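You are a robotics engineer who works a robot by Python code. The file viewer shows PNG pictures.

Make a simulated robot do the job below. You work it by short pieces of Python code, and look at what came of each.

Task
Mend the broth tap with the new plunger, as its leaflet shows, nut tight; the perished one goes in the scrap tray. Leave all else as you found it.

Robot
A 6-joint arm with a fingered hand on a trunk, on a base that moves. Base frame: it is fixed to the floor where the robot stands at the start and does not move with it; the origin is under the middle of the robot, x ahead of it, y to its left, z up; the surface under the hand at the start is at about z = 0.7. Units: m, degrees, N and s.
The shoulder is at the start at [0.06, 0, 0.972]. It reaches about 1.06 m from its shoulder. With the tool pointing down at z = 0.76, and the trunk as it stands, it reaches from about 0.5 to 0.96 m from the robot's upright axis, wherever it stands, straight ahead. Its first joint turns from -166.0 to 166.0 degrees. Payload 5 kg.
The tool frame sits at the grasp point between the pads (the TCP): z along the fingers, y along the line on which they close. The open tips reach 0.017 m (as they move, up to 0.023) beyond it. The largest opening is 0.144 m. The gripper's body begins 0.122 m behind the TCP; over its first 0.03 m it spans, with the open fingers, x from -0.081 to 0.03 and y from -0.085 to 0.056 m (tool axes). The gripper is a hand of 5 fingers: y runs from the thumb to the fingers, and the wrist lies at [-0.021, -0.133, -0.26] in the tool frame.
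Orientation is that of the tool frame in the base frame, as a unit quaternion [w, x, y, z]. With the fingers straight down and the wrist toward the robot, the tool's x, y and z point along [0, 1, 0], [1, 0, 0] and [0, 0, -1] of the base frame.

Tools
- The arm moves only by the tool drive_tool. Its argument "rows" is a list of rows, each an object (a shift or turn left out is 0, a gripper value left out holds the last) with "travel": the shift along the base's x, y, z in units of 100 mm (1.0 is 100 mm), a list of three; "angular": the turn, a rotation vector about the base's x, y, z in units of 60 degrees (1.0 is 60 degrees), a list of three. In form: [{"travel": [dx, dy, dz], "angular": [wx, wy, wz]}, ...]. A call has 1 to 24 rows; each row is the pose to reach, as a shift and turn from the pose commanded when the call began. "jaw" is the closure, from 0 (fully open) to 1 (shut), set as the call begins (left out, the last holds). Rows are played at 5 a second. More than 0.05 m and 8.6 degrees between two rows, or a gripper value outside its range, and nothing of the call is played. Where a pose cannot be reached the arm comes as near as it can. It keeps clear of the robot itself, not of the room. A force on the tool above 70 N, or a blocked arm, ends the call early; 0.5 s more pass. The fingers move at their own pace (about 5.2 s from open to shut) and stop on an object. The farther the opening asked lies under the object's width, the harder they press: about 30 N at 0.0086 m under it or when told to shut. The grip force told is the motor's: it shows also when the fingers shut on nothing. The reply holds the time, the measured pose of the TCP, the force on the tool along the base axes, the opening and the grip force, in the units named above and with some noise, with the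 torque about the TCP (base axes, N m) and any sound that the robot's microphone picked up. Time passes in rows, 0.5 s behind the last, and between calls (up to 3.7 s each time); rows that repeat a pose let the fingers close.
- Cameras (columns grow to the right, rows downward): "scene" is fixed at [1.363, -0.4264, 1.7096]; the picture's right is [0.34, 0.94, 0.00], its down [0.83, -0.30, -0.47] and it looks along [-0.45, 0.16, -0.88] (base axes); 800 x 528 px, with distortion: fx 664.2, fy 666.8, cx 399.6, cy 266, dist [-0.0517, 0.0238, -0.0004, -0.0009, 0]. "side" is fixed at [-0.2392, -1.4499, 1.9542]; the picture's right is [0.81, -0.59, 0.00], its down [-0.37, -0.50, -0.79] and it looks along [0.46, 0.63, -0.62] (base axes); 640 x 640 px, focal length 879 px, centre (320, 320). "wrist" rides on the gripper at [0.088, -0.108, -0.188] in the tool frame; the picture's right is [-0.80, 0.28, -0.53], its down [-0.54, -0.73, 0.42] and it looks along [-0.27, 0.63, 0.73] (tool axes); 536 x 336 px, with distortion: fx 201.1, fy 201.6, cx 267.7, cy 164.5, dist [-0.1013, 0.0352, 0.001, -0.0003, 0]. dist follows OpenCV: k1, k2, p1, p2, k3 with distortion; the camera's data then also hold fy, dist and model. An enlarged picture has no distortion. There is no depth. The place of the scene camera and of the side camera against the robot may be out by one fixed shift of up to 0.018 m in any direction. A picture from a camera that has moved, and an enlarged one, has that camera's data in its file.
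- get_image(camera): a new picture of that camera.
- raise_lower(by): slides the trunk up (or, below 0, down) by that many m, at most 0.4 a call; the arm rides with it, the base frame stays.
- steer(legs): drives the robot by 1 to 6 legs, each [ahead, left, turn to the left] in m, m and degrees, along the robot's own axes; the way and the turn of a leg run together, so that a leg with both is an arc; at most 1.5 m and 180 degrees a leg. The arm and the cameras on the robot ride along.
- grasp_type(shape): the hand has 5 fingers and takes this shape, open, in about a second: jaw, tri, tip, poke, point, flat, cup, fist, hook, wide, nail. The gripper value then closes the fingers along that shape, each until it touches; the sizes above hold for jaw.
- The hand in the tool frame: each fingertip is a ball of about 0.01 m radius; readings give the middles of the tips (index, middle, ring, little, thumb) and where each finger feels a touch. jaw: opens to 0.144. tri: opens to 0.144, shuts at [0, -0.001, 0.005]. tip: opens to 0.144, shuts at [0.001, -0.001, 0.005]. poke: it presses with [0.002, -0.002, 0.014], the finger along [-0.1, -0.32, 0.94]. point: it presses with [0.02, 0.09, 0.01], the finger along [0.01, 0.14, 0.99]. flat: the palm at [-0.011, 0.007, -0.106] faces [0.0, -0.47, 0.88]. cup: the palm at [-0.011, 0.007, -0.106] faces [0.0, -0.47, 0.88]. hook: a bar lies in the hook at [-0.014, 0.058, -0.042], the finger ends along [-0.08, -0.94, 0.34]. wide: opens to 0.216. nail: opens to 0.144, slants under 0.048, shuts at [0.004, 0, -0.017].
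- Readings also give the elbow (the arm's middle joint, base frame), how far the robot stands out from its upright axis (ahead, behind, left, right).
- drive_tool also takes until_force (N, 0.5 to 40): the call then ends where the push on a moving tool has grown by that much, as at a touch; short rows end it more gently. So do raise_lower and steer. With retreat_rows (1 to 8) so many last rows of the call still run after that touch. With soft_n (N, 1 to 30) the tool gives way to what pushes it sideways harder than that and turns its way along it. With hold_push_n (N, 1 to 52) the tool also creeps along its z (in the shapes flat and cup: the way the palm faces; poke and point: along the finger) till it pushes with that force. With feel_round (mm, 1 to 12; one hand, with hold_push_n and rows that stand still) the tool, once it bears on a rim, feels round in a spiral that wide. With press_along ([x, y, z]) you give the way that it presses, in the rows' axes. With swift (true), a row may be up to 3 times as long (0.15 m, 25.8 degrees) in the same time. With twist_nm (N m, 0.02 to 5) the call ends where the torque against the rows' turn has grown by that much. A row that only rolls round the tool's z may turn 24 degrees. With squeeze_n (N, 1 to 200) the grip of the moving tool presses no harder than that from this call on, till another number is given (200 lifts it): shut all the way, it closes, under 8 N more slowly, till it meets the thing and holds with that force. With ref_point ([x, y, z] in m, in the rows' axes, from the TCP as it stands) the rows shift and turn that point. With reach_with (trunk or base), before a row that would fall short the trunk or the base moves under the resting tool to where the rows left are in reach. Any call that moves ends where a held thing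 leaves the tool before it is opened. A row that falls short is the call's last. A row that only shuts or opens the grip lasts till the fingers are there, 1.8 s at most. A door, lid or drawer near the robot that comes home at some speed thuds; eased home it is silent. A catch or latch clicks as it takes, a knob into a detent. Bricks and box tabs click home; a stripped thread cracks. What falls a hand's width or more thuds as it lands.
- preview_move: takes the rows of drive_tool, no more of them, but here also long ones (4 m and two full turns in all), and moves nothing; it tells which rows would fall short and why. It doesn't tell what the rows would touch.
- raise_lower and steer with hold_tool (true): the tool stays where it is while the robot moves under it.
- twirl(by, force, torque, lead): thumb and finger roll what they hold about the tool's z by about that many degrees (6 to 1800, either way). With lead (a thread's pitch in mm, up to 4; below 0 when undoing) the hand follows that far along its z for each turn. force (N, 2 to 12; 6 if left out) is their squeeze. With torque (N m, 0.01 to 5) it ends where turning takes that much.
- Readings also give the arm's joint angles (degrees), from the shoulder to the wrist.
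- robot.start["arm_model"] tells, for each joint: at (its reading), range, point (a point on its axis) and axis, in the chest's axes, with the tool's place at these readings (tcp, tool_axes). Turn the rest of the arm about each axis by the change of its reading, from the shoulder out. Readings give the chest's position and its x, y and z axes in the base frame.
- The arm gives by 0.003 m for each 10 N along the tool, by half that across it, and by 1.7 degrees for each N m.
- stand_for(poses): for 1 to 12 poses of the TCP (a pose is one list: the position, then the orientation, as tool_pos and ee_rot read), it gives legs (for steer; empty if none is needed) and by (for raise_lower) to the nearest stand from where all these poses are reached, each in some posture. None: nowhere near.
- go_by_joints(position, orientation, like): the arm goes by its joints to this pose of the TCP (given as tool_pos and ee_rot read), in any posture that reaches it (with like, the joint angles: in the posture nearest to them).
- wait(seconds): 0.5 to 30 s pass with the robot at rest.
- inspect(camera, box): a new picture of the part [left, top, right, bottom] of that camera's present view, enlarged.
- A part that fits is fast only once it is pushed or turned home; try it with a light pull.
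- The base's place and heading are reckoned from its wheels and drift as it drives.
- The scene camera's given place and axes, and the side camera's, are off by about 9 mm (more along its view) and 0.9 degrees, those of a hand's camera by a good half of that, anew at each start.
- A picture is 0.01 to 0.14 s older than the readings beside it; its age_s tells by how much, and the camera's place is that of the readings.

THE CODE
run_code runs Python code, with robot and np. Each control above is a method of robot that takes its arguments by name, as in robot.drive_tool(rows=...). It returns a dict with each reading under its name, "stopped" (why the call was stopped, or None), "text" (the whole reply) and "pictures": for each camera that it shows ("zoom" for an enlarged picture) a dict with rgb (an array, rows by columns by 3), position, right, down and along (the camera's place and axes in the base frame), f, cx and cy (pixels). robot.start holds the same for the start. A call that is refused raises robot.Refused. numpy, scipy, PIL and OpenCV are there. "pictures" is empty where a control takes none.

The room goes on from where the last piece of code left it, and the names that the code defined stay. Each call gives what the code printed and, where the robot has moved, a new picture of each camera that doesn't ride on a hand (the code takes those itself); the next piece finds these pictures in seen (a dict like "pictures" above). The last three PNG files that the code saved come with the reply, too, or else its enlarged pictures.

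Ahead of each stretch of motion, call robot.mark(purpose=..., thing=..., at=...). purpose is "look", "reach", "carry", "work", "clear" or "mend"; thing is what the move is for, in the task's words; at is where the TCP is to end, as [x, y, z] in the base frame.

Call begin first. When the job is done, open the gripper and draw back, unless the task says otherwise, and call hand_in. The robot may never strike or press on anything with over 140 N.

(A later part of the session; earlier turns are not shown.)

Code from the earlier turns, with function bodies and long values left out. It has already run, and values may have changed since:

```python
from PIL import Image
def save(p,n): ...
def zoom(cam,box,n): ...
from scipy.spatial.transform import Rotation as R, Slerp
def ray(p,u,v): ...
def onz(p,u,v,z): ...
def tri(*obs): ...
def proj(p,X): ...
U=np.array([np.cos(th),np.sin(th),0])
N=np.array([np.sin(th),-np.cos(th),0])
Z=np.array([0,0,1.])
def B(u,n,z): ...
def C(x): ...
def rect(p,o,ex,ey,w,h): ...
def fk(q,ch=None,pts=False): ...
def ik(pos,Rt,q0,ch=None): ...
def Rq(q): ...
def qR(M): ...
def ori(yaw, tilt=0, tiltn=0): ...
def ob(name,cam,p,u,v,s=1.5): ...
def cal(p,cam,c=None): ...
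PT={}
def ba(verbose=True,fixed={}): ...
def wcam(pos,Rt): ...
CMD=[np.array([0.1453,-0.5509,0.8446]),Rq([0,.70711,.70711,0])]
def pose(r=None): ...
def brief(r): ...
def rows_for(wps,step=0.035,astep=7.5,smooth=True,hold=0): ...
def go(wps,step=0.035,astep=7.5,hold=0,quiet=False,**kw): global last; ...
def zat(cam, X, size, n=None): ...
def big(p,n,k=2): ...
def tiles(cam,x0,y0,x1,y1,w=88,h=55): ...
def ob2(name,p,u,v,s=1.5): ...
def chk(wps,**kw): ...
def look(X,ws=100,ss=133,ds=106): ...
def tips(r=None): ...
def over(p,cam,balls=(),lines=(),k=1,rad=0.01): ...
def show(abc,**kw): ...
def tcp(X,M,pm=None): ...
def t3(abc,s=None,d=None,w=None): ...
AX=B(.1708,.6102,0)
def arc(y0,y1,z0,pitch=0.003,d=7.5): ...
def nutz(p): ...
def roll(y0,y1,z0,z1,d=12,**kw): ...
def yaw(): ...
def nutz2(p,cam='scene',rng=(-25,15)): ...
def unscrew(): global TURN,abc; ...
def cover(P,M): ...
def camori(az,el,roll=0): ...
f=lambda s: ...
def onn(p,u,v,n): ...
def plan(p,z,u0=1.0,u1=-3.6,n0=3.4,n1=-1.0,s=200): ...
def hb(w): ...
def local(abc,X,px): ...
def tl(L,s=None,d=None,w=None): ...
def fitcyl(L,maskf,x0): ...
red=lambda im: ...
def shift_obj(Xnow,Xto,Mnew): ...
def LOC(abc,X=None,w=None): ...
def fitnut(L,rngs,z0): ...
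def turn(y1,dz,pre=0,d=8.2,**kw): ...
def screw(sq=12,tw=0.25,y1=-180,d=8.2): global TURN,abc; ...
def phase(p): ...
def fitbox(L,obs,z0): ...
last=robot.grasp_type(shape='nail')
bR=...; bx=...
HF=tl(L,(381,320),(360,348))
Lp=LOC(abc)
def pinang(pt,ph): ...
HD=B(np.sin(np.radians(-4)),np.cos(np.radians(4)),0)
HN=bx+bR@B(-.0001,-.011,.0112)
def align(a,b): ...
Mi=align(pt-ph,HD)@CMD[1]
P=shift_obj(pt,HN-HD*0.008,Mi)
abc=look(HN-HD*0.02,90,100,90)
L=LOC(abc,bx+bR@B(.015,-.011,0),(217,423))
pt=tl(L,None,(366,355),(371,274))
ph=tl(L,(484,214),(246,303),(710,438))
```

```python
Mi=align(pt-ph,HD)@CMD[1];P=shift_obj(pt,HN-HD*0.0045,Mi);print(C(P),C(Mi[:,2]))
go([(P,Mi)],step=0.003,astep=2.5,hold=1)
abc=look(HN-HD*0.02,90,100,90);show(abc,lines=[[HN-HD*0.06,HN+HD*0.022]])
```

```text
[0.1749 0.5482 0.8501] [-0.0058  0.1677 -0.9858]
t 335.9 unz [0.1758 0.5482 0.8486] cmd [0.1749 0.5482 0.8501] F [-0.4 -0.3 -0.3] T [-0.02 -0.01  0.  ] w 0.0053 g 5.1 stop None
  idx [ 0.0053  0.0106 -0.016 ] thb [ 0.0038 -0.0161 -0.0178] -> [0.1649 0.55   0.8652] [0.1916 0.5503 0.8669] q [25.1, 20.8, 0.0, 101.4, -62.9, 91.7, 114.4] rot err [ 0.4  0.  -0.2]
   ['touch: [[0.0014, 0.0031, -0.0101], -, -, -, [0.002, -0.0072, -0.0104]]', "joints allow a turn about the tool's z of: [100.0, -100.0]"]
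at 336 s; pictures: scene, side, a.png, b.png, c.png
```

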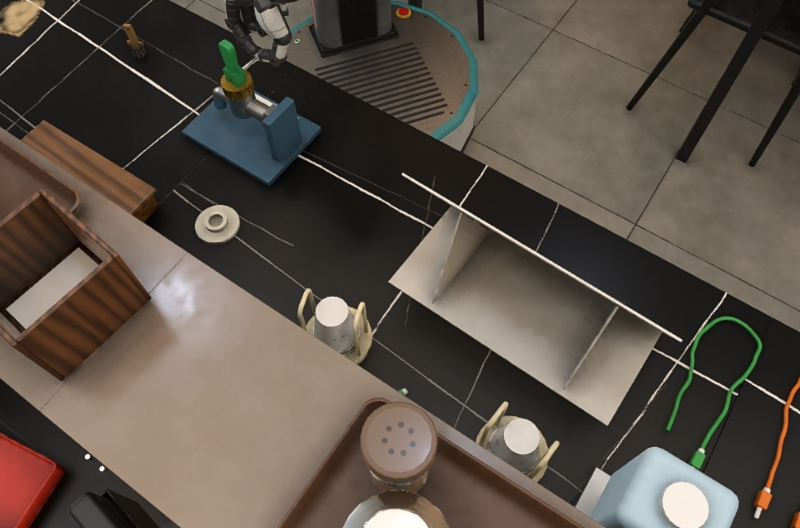

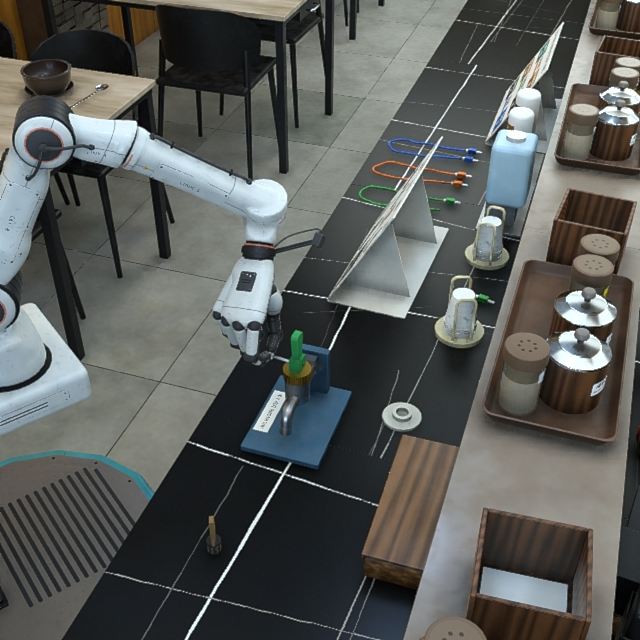

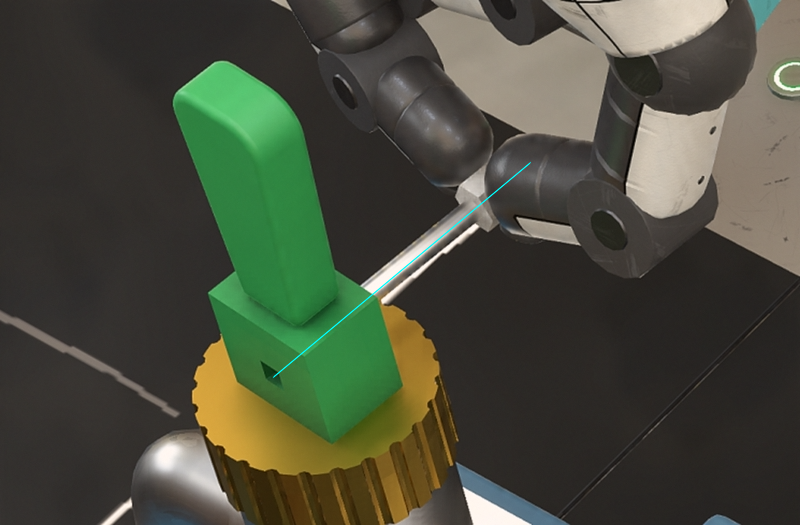

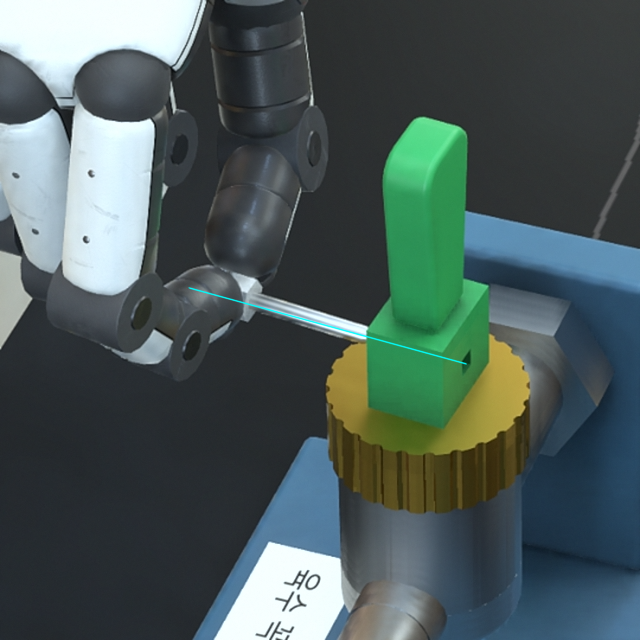

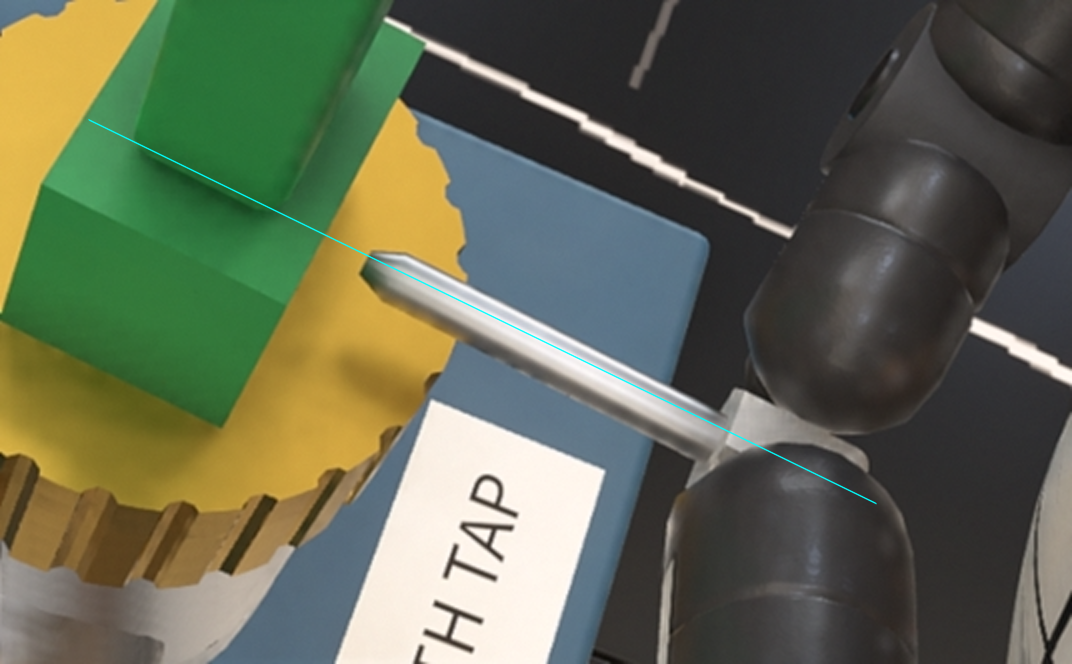

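```python
L=LOC(abc,bx+bR@B(.015,-.011,0),(222,429))
print(proj(L[2],[bx+bR@B(.015,-.011,.0262),bx+bR@B(-.015,-.011,.0262),bx+bR@B(.015,.011,.0262)])*2+.5,proj(L[0],HF),proj(L[1],HF))
def line_at(L,segs,n):
    A=[];b=[]
    for i,(q,sg) in enumerate(zip(L,segs)):
        if not sg: continue
        o,d1=ray(q,*(hb(sg[0]) if i==2 else sg[0]));_,d2=ray(q,*(hb(sg[1]) if i==2 else sg[1]));m=np.cross(d1,d2);m/=np.linalg.norm(m);A.append(m);b.append(m@o)
    A.append(N*10);b.append(n*10);x=np.linalg.lstsq(np.array(A),np.array(b),rcond=None)[0];return x,(np.array(A)@x-b)*1000
segs=[((472,207),(368,289)),((251,300),(367,333)),((367,264),(715,436))]
for n in (.558,.599):
    x,r=line_at(L,segs,n);print(C(x),r.round(1),'off',C(x-(HN+HD*((x-HN)@HD)))*1000)
```

```text
wrist shift [-1.3  1.5  0.5]
[[285.7542 308.9847]
 [423.6869  47.3176]
 [ 42.8176 189.0343]] [[270.3289 375.1083]] [[465.9913 361.3977]]
[0.1754 0.558  0.8586] [0.1 0.  0.1 0. ] off [0.0515 0.0036 0.5929]
[0.1719 0.599  0.8587] [-0.3 -0.1 -0.3 -0. ] off [-0.5711 -0.0399  0.778 ]
at 336 s; pictures: none, as the robot has not moved
```

```python
P=CMD[0]+B(.0003,0,-.0005)
robot.mark(purpose='work',thing='pin of the broth tap',at=(P+HD*0.038).tolist())
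go([(P+HD*0.002,None),(P+HD*0.039,None)],step=0.002,until_force=4)
abc=look(HN-HD*0.005,90,100,100);show(abc);print(last['fingertips'])
```

```text
t 340.2 unz [0.171  0.5866 0.8489] cmd [0.1725 0.5871 0.8496] F [-0.9 -1.1 -0.1] T [0.02 0.   0.01] w 0.0035 g 4.7 stop None
  idx [ 0.0054  0.0111 -0.0148] thb [ 0.0026 -0.0163 -0.0189] -> [0.1596 0.5887 0.8643] [0.1872 0.5875 0.8681] q [27.3, 25.5, 0.0, 94.4, -63.7, 92.8, 111.1] rot err [ 0.5 -0.  -0.2]
   ['touch: [[0.0007, 0.0027, -0.0089], -, -, -, [0.0005, -0.0071, -0.0098]]', "joints allow a turn about the tool's z of: [110.0, -100.0]"]
[[0.0054, 0.0111, -0.0148], [-0.0119, -0.0035, -0.0806], [-0.0362, -0.0069, -0.0915], [-0.0515, -0.0076, -0.0981], [0.0026, -0.0163, -0.0189]]
at 340 s; pictures: scene, side, a.png, b.png, c.png
```

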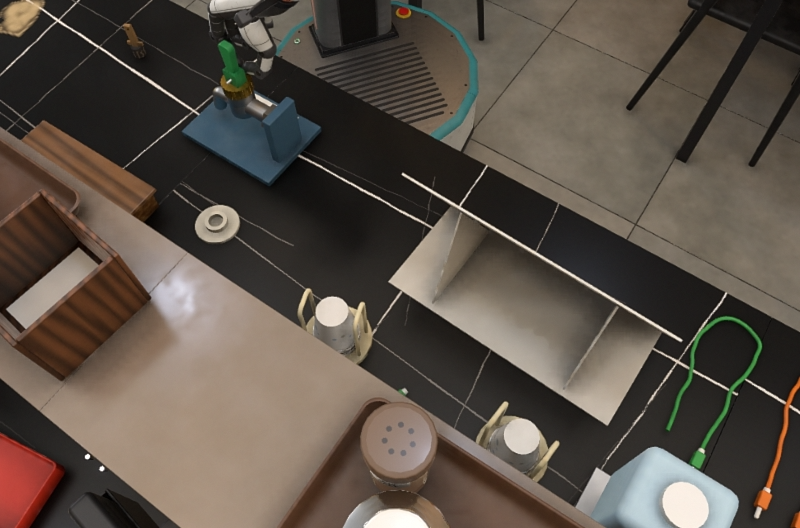

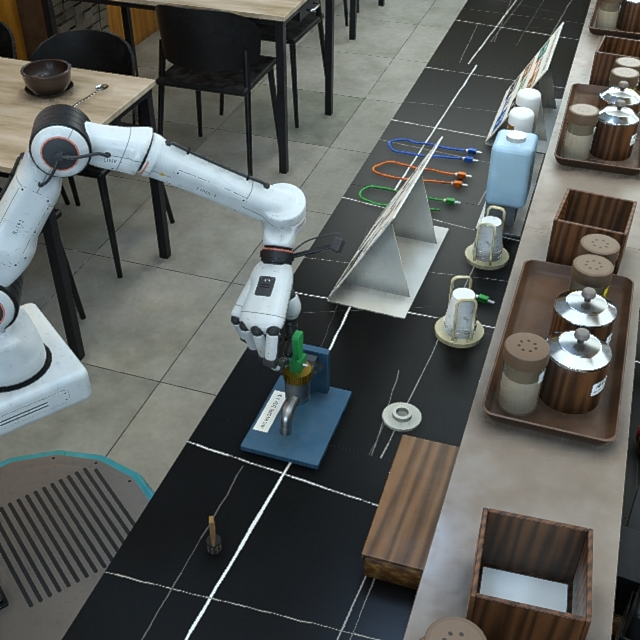

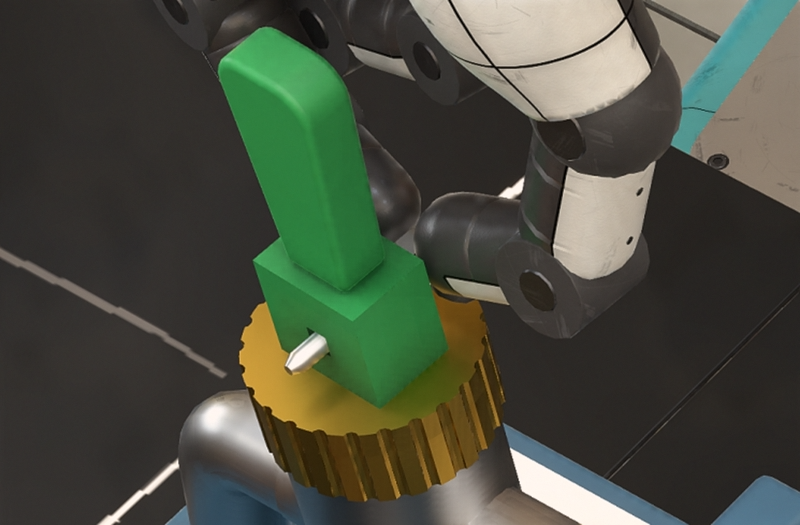

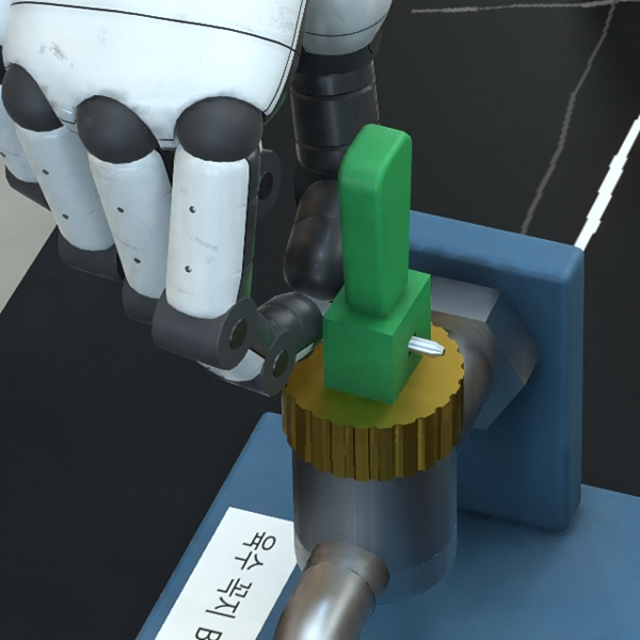

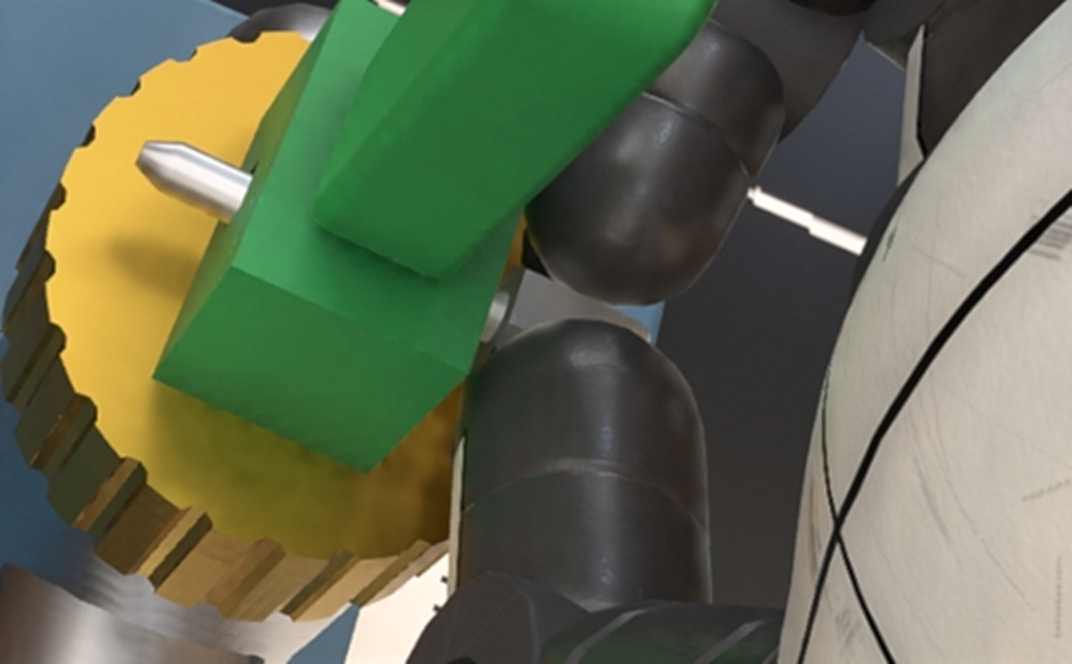

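```python
L=LOC(abc);t_=tl(L,(289,370),(443,351));print('out by',(t_-HF)@HD)
go([(CMD[0],None)],jaw=0.84,hold=1)
go([(CMD[0]-HD*0.021,None),(CMD[0]-HD*0.022-Z*0.003,None)],step=0.006)
go([(CMD[0]-Z*0.004,None)],step=0.001,jaw=1,squeeze_n=12,hold=2)
abc=look(HN-HD*0.005,90,100,100);show(abc,balls=tips()[[0,4]])
```

```text
[0.1717 0.6323 0.8576] [0.0, 0.0]
out by 0.010865315740657227
t 342.0 unz [0.1711 0.5866 0.8487] cmd [0.1725 0.5871 0.8496] F [-0.2 -0.2  0.8] T [-0.01  0.01  0.01] w 0.0232 g 0.0 stop None
  idx [ 0.0028  0.0216 -0.0159] thb [ 0.0035 -0.023  -0.0174] -> [0.1494 0.5851 0.8647] [0.1938 0.589  0.8666] q [27.3, 25.5, 0.0, 94.4, -63.7, 92.7, 111.2] rot err [ 0.5 -0.  -0.2]
   ['mean force: [0.0, -0.03, 0.21]', "joints allow a turn about the tool's z of: [110.0, -100.0]"]
t 343.4 unz [0.1734 0.5646 0.8455] cmd [0.174  0.5652 0.8466] F [0.5 0.6 0.7] T [ 0.03 -0.    0.02] w 0.0232 g 0.0 stop None
  idx [ 0.0028  0.0216 -0.0159] thb [ 0.0035 -0.023  -0.0174] -> [0.1518 0.5631 0.8615] [0.1962 0.5671 0.8634] q [26.2, 23.1, 0.0, 98.6, -63.1, 91.6, 113.5] rot err [ 0.3 -0.1 -0.3]
   ["joints allow a turn about the tool's z of: [110.0, -100.0]"]
t 345.1 unz [0.1735 0.5668 0.8406] cmd [0.174  0.5652 0.8426] F [0.2 0.2 0.7] T [ 0.04  0.01 -0.01] w 0.0 g 3.0 stop None
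  idx [ 0.006   0.0075 -0.016 ] thb [ 0.0026 -0.0114 -0.0188] -> [0.1656 0.5696 0.8573] [0.1848 0.5674 0.8596] q [26.1, 23.3, 0.0, 98.8, -63.0, 91.2, 113.9] rot err [ 0.6 -0.1 -0.3]
   ['mean force: [-0.25, 0.32, 0.01]', "joints allow a turn about the tool's z of: [110.0, -100.0]"]
at 345 s; pictures: scene, side, a.png, b.png, c.png
```

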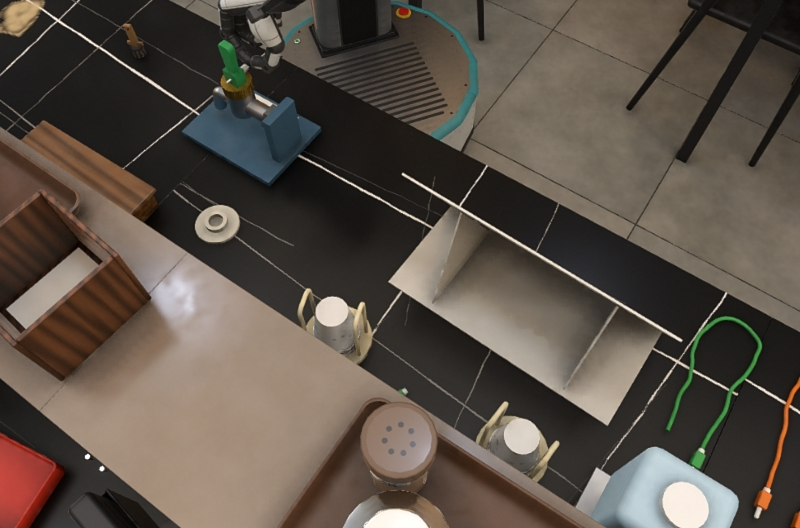

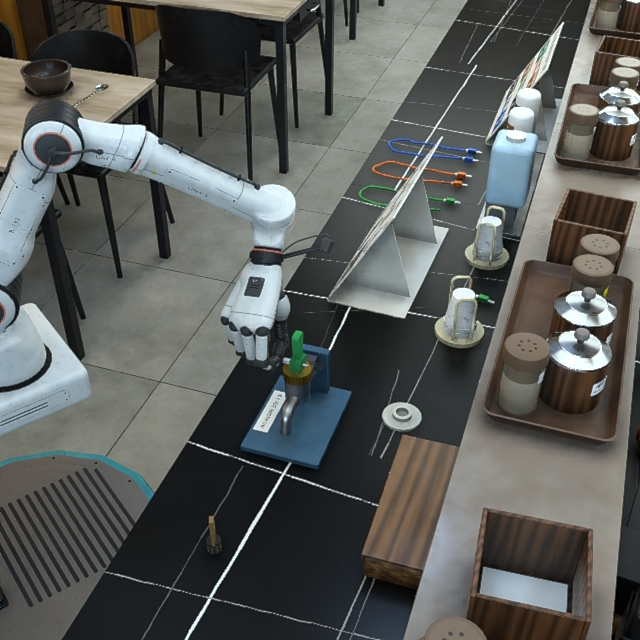

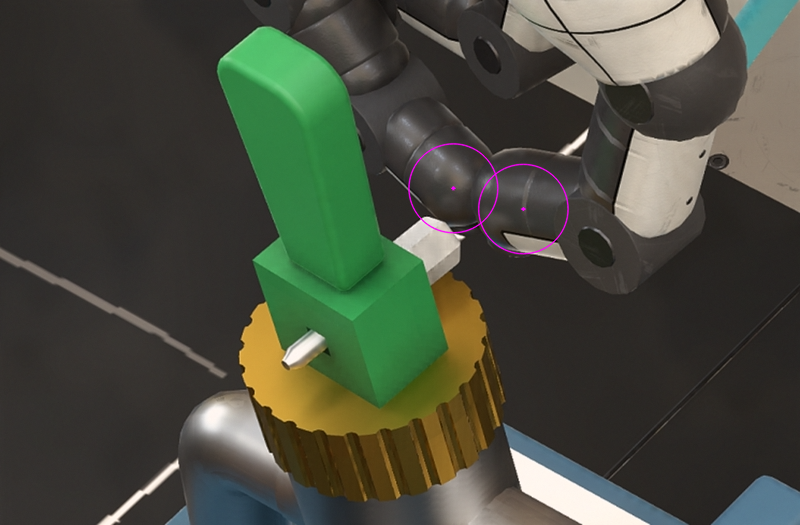

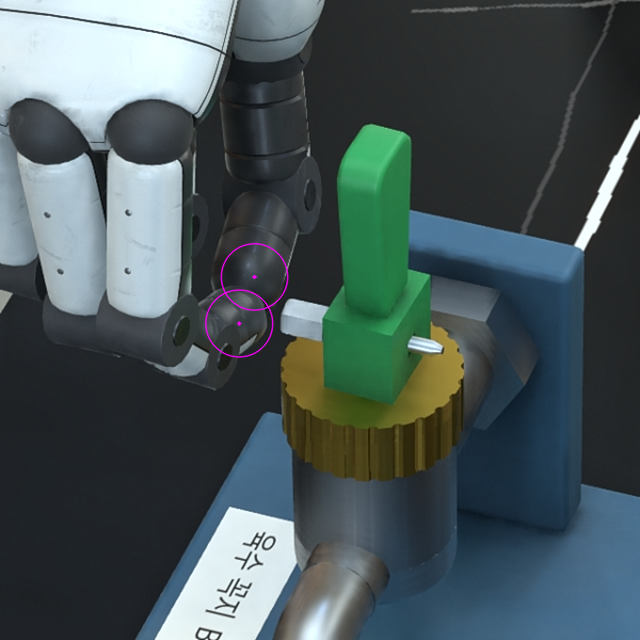

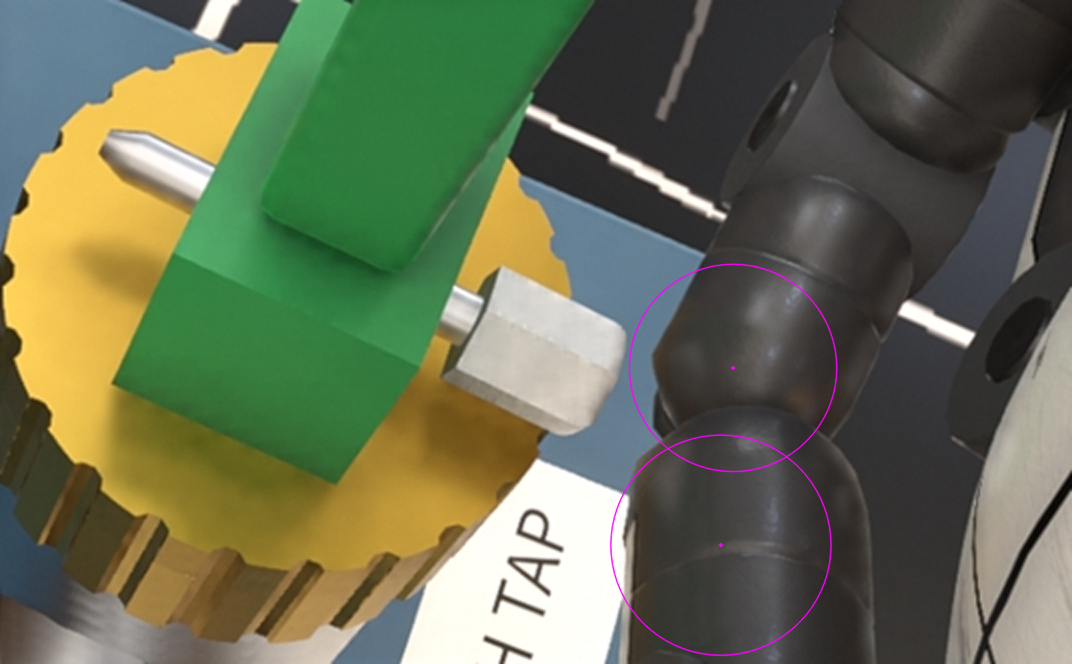

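```python
P=CMD[0]+Z*0.0018-U*0.0008
go([(P+HD*0.002,None),(P+HD*0.019,None)],step=0.0015,until_force=7)
abc=look(HN-HD*0.005,90,100,100);show(abc)
```

```text
t 348.3 unz [0.1726 0.5766 0.8441] cmd [0.1726 0.5766 0.8441] F [-0.4 -4.4  1. ] T [-0.06  0.05 -0.03] w 0.0 g 11.7 stop stopped in row 14: the force on the tool changed by as much as was asked; the commanded pose now lies on the row's line, as far along as the tool got
  idx [ 0.0058  0.0054 -0.0158] thb [ 0.0025 -0.0077 -0.0193] -> [0.1669 0.5793 0.8606] [0.1802 0.5766 0.8636] q [27.0, 24.7, 0.0, 96.5, -63.4, 91.6, 112.6] rot err [0. 0. 0.]
   ["joints allow a turn about the tool's z of: [110.0, -100.0]", "stopped in row 14: the force on the tool changed by as much as was asked; the commanded pose now lies on the row's line, as far along as the tool got"]
at 348 s; pictures: scene, side, a.png, b.png, c.png
```

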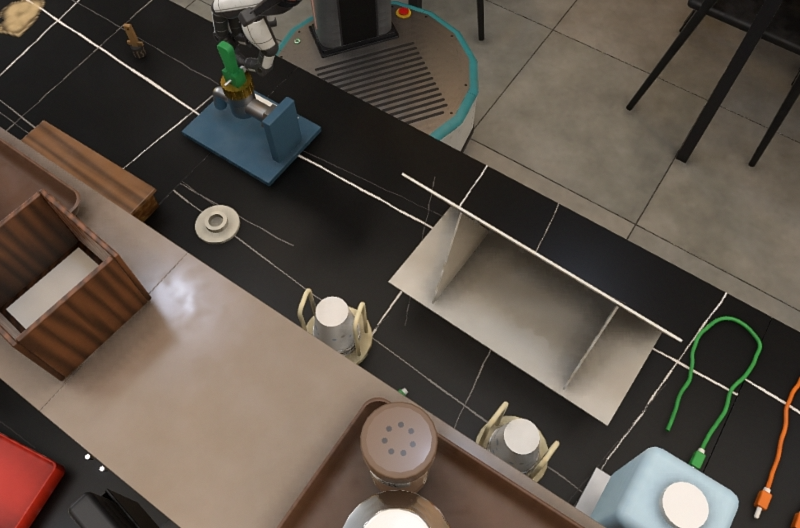

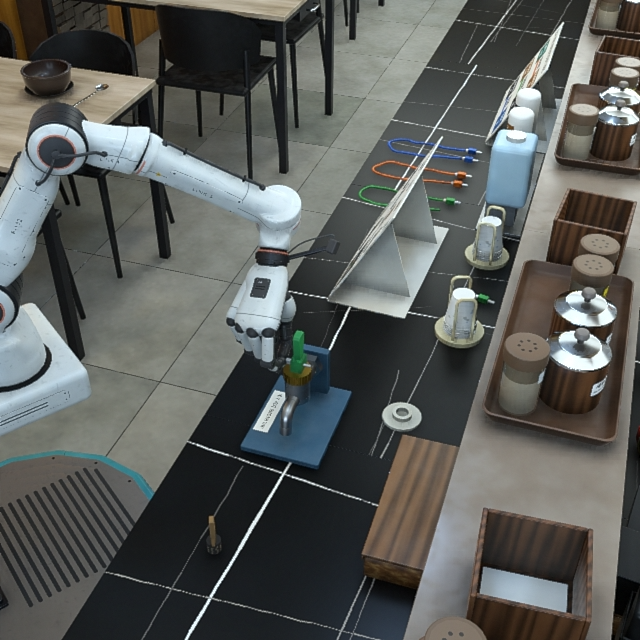

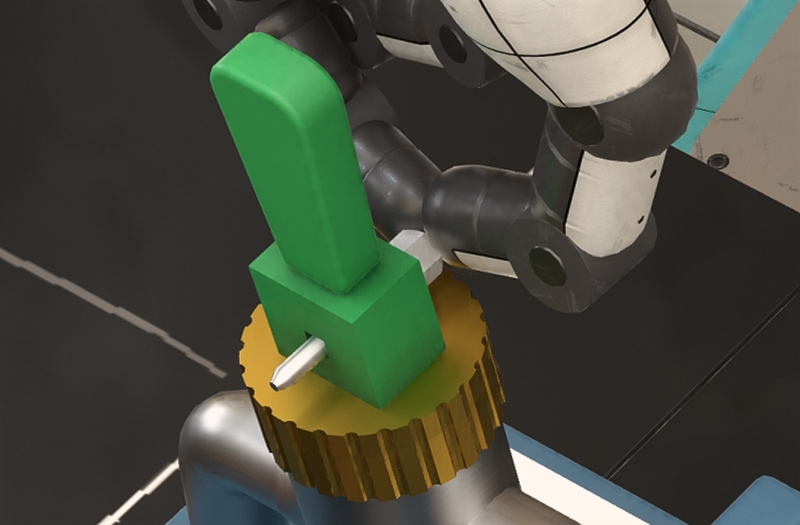

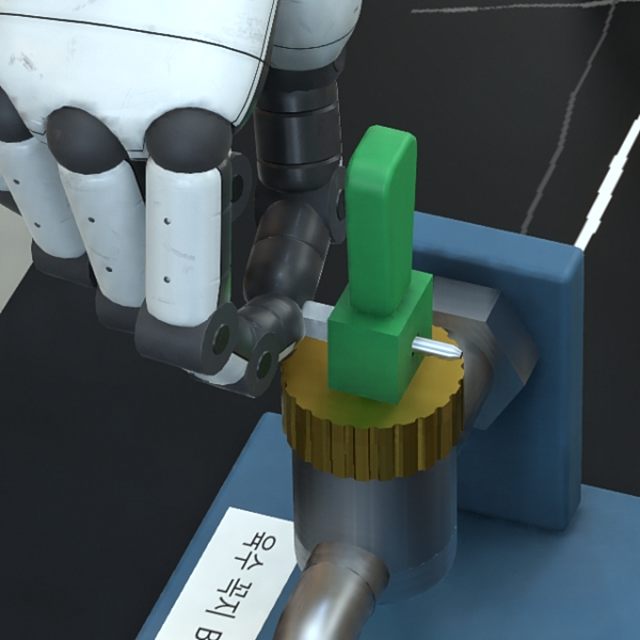

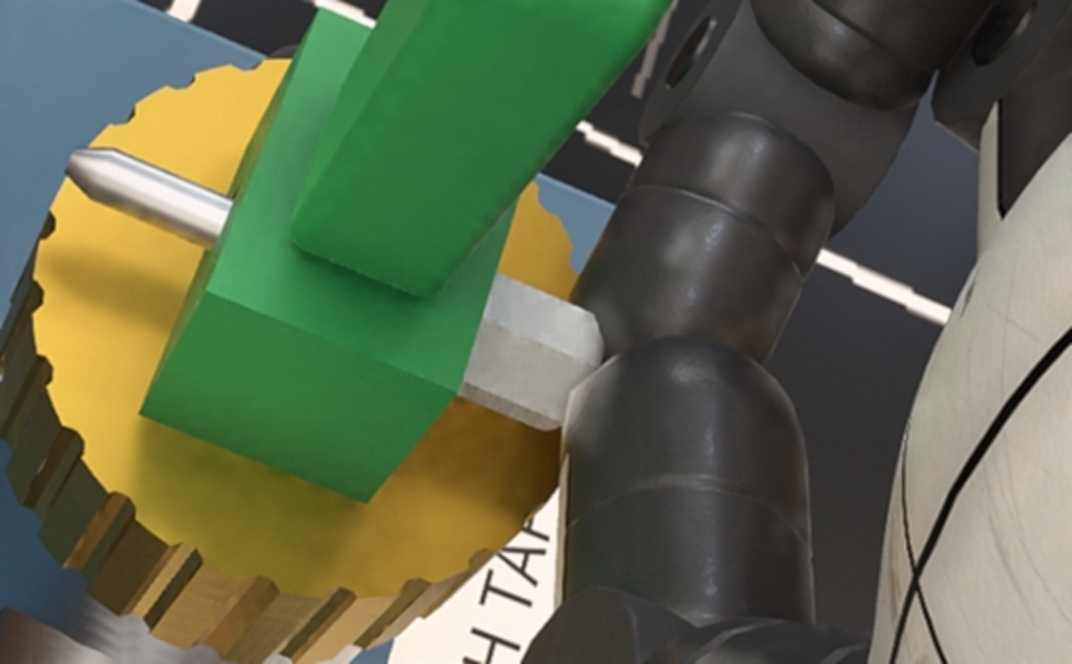

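```python
P=B(-.04,.54,.875)
robot.mark(purpose='clear',thing='pin of the broth tap',at=P.tolist())
go([(CMD[0]-HD*0.03,None,0.012),(B(.12,.515,.87),ori(-165,4)),(P,ori(-105))],jaw=0.7)
robot.mark(purpose='reach',thing='perished plunger',at=B(-.167,.578,.776).tolist())
last=robot.grasp_type(shape='tip')
fa=zat('scene',AX+Z*.86,110);fb=zat('side',AX+Z*.86,100);oa=zat('scene',B(-.167,.578,.74),110);obb=zat('side',B(-.167,.578,.74),100);ow=zat('wrist',B(-.167,.578,.74),100)
cat=lambda a,b:np.hstack([np.pad(np.asarray(a['rgb']),((0,640-a['rgb'].shape[0]),(0,0),(0,0))),np.asarray(b['rgb'])]).astype(np.uint8)
Image.fromarray(cat(fa,fb)).save('a.png');Image.fromarray(cat(oa,obb)).save('b.png');big(ow,'c.png')
```

```text
t 351.8 unz [-0.0414  0.5432  0.8752] cmd [-0.04   0.54   0.875] F [-0.5  0.9  0.4] T [-0.01  0.03  0.  ] w 0.0427 g 0.1 stop None
  idx [ 0.0021  0.0323 -0.0158] thb [ 0.0023 -0.0334 -0.0182] -> [-0.0477  0.575   0.8908] [-0.0308  0.5115  0.8936] q [66.8, -3.5, 0.0, 126.6, -9.8, 23.6, 0.0] rot err [0.3 0.5 0.3]
   ["joints allow a turn about the tool's z of: [0.0, 0.0]"]
at 353 s; pictures: scene, side, a.png, b.png, c.png
```

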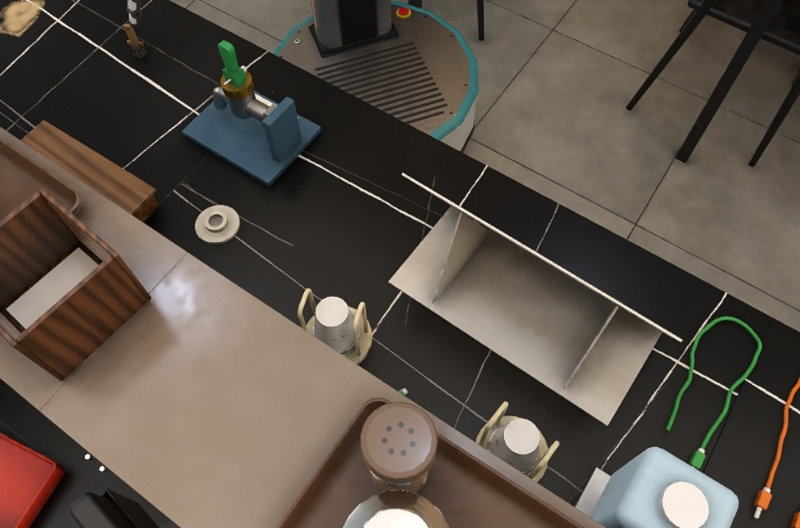

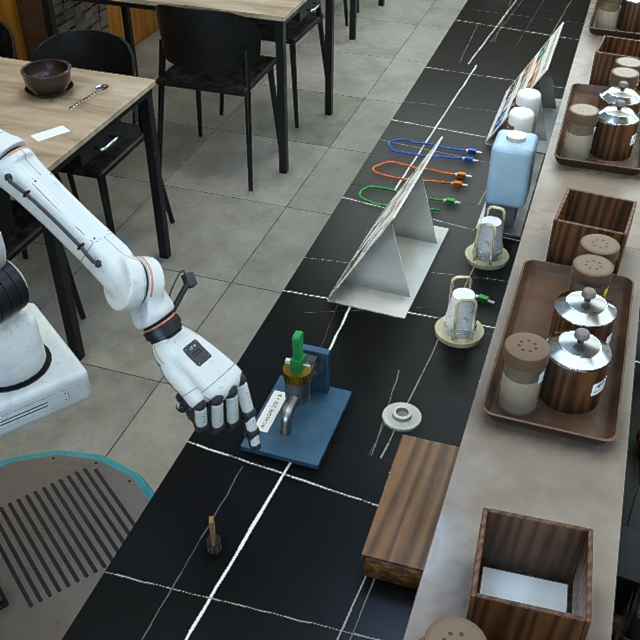

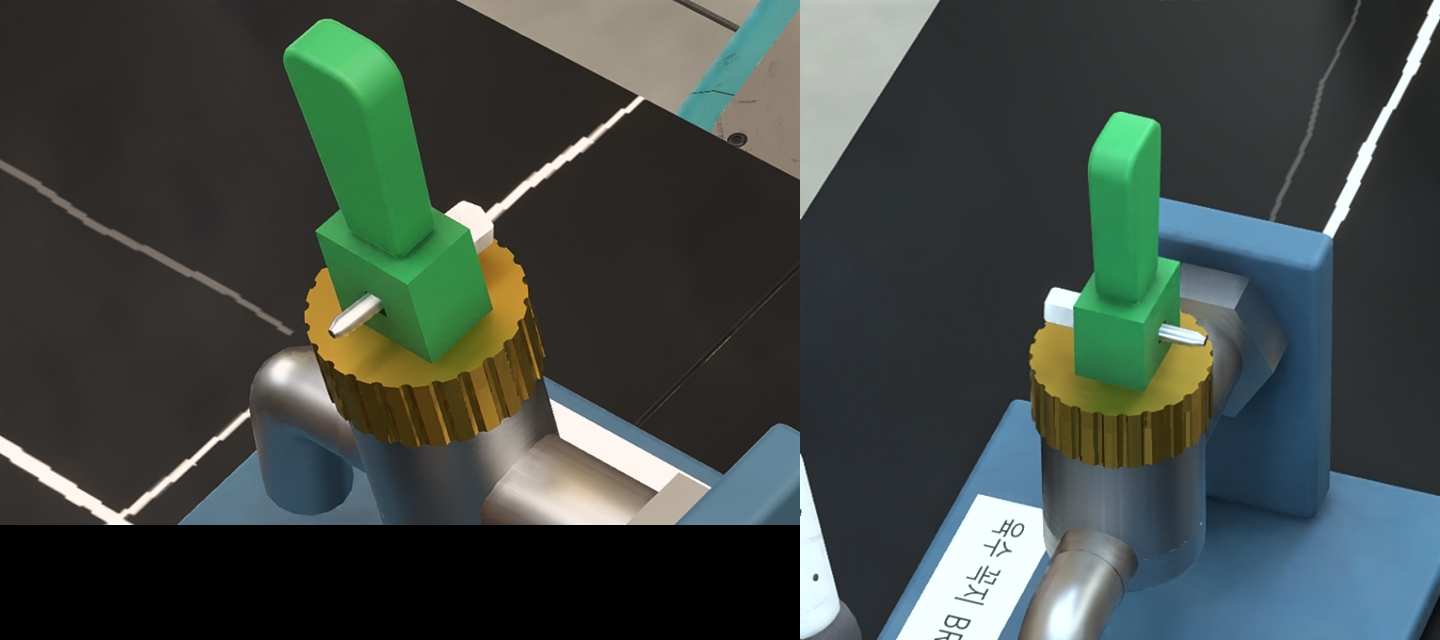

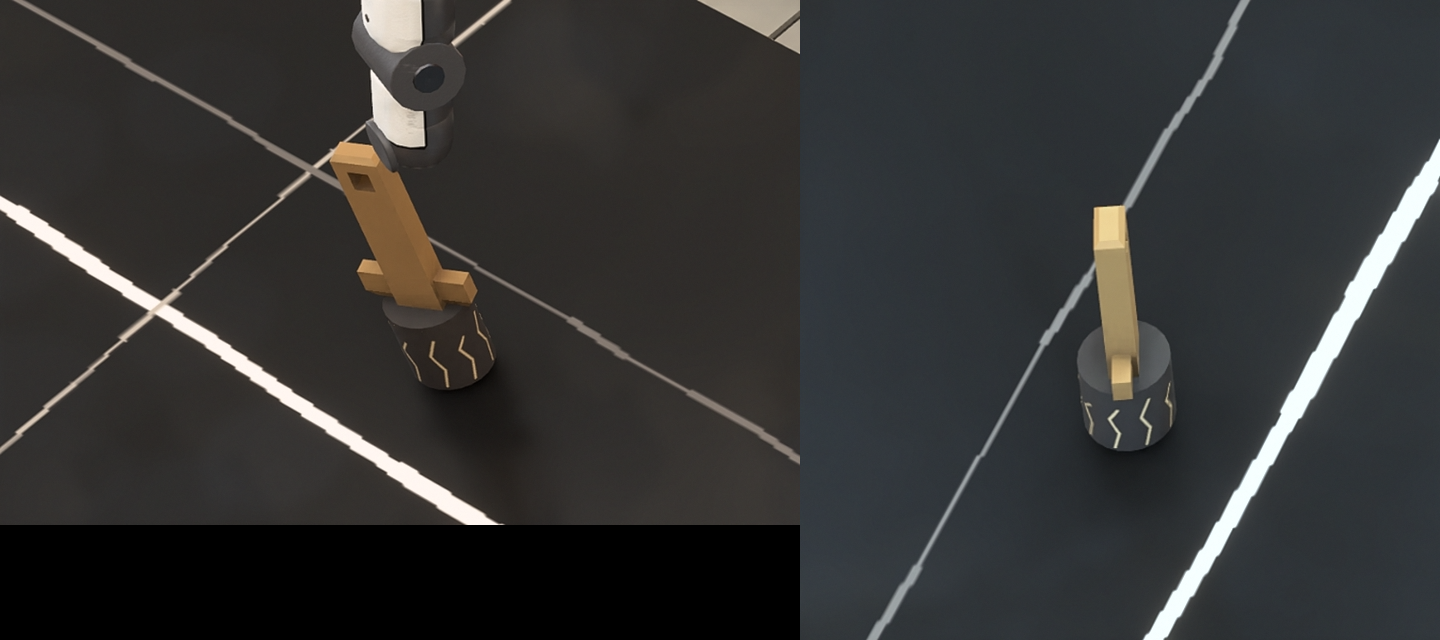

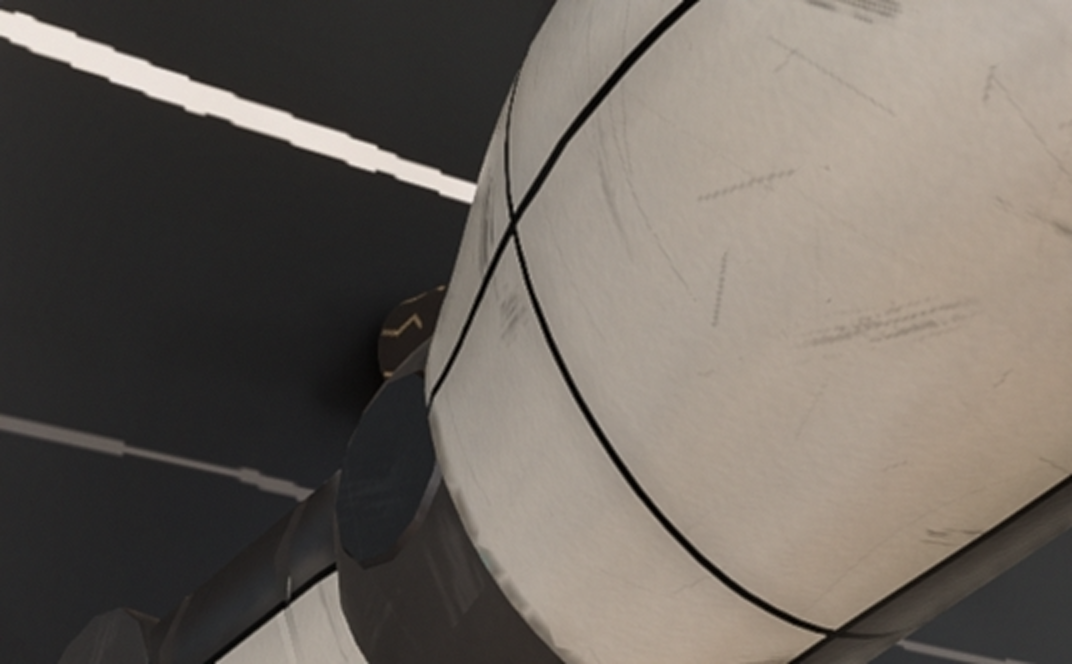

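```python
tl(LOC((fa,fb,ow)),(332,333),(406,340));print('at start',C(PT['pintip']))
Lo=LOC((oa,obb,ow));ot=tl(Lo,(356,151),(310,226))
d=C(onz(Lo[0],466,278,.735)-onz(Lo[0],361,266,.735));oy=np.degrees(np.arctan2(-d[1],d[0]));print(d,oy)
Mo=ori(-90+oy-3);X=ot.copy();X[2]=.7705;X+=B(0.0005,0.0015,0);P=tcp(X,Mo)
go([(P+Z*0.06+U*0.015,Mo,0.014),(P+Z*0.03,Mo,0.008),(P,Mo,0.006)],jaw=0.75)
abc=look(X-Z*0.015,110,110,100);show(abc,balls=tips()[[0,4]])
```

```text
[0.1705 0.637  0.8593] [0.0002, 0.0002]
at start [0.1708 0.6353 0.8582]
[-0.1681  0.5774  0.7804] [0.0003, 0.0003]
[ 0.0294 -0.0136 -0.    ] 24.83159930174991
t 357.6 unz [-0.1693  0.5821  0.774 ] cmd [-0.1682  0.5797  0.7755] F [-1.  -1.1 -0.5] T [-0.03 -0.01  0.03] w 0.0368 g 0.1 stop None
  idx [0.0002 0.0287 0.0061] thb [-0.0005 -0.0304  0.0034] -> [-0.1583  0.6086  0.7677] [-0.1812  0.5541  0.7708] q [88.5, 25.1, 0.0, 105.9, 40.4, 45.4, -106.4] rot err [0.5 0.4 0.2]
   ["joints allow a turn about the tool's z of: [30.0, -70.0]"]
at 358 s; pictures: scene, side, a.png, b.png, c.png
```

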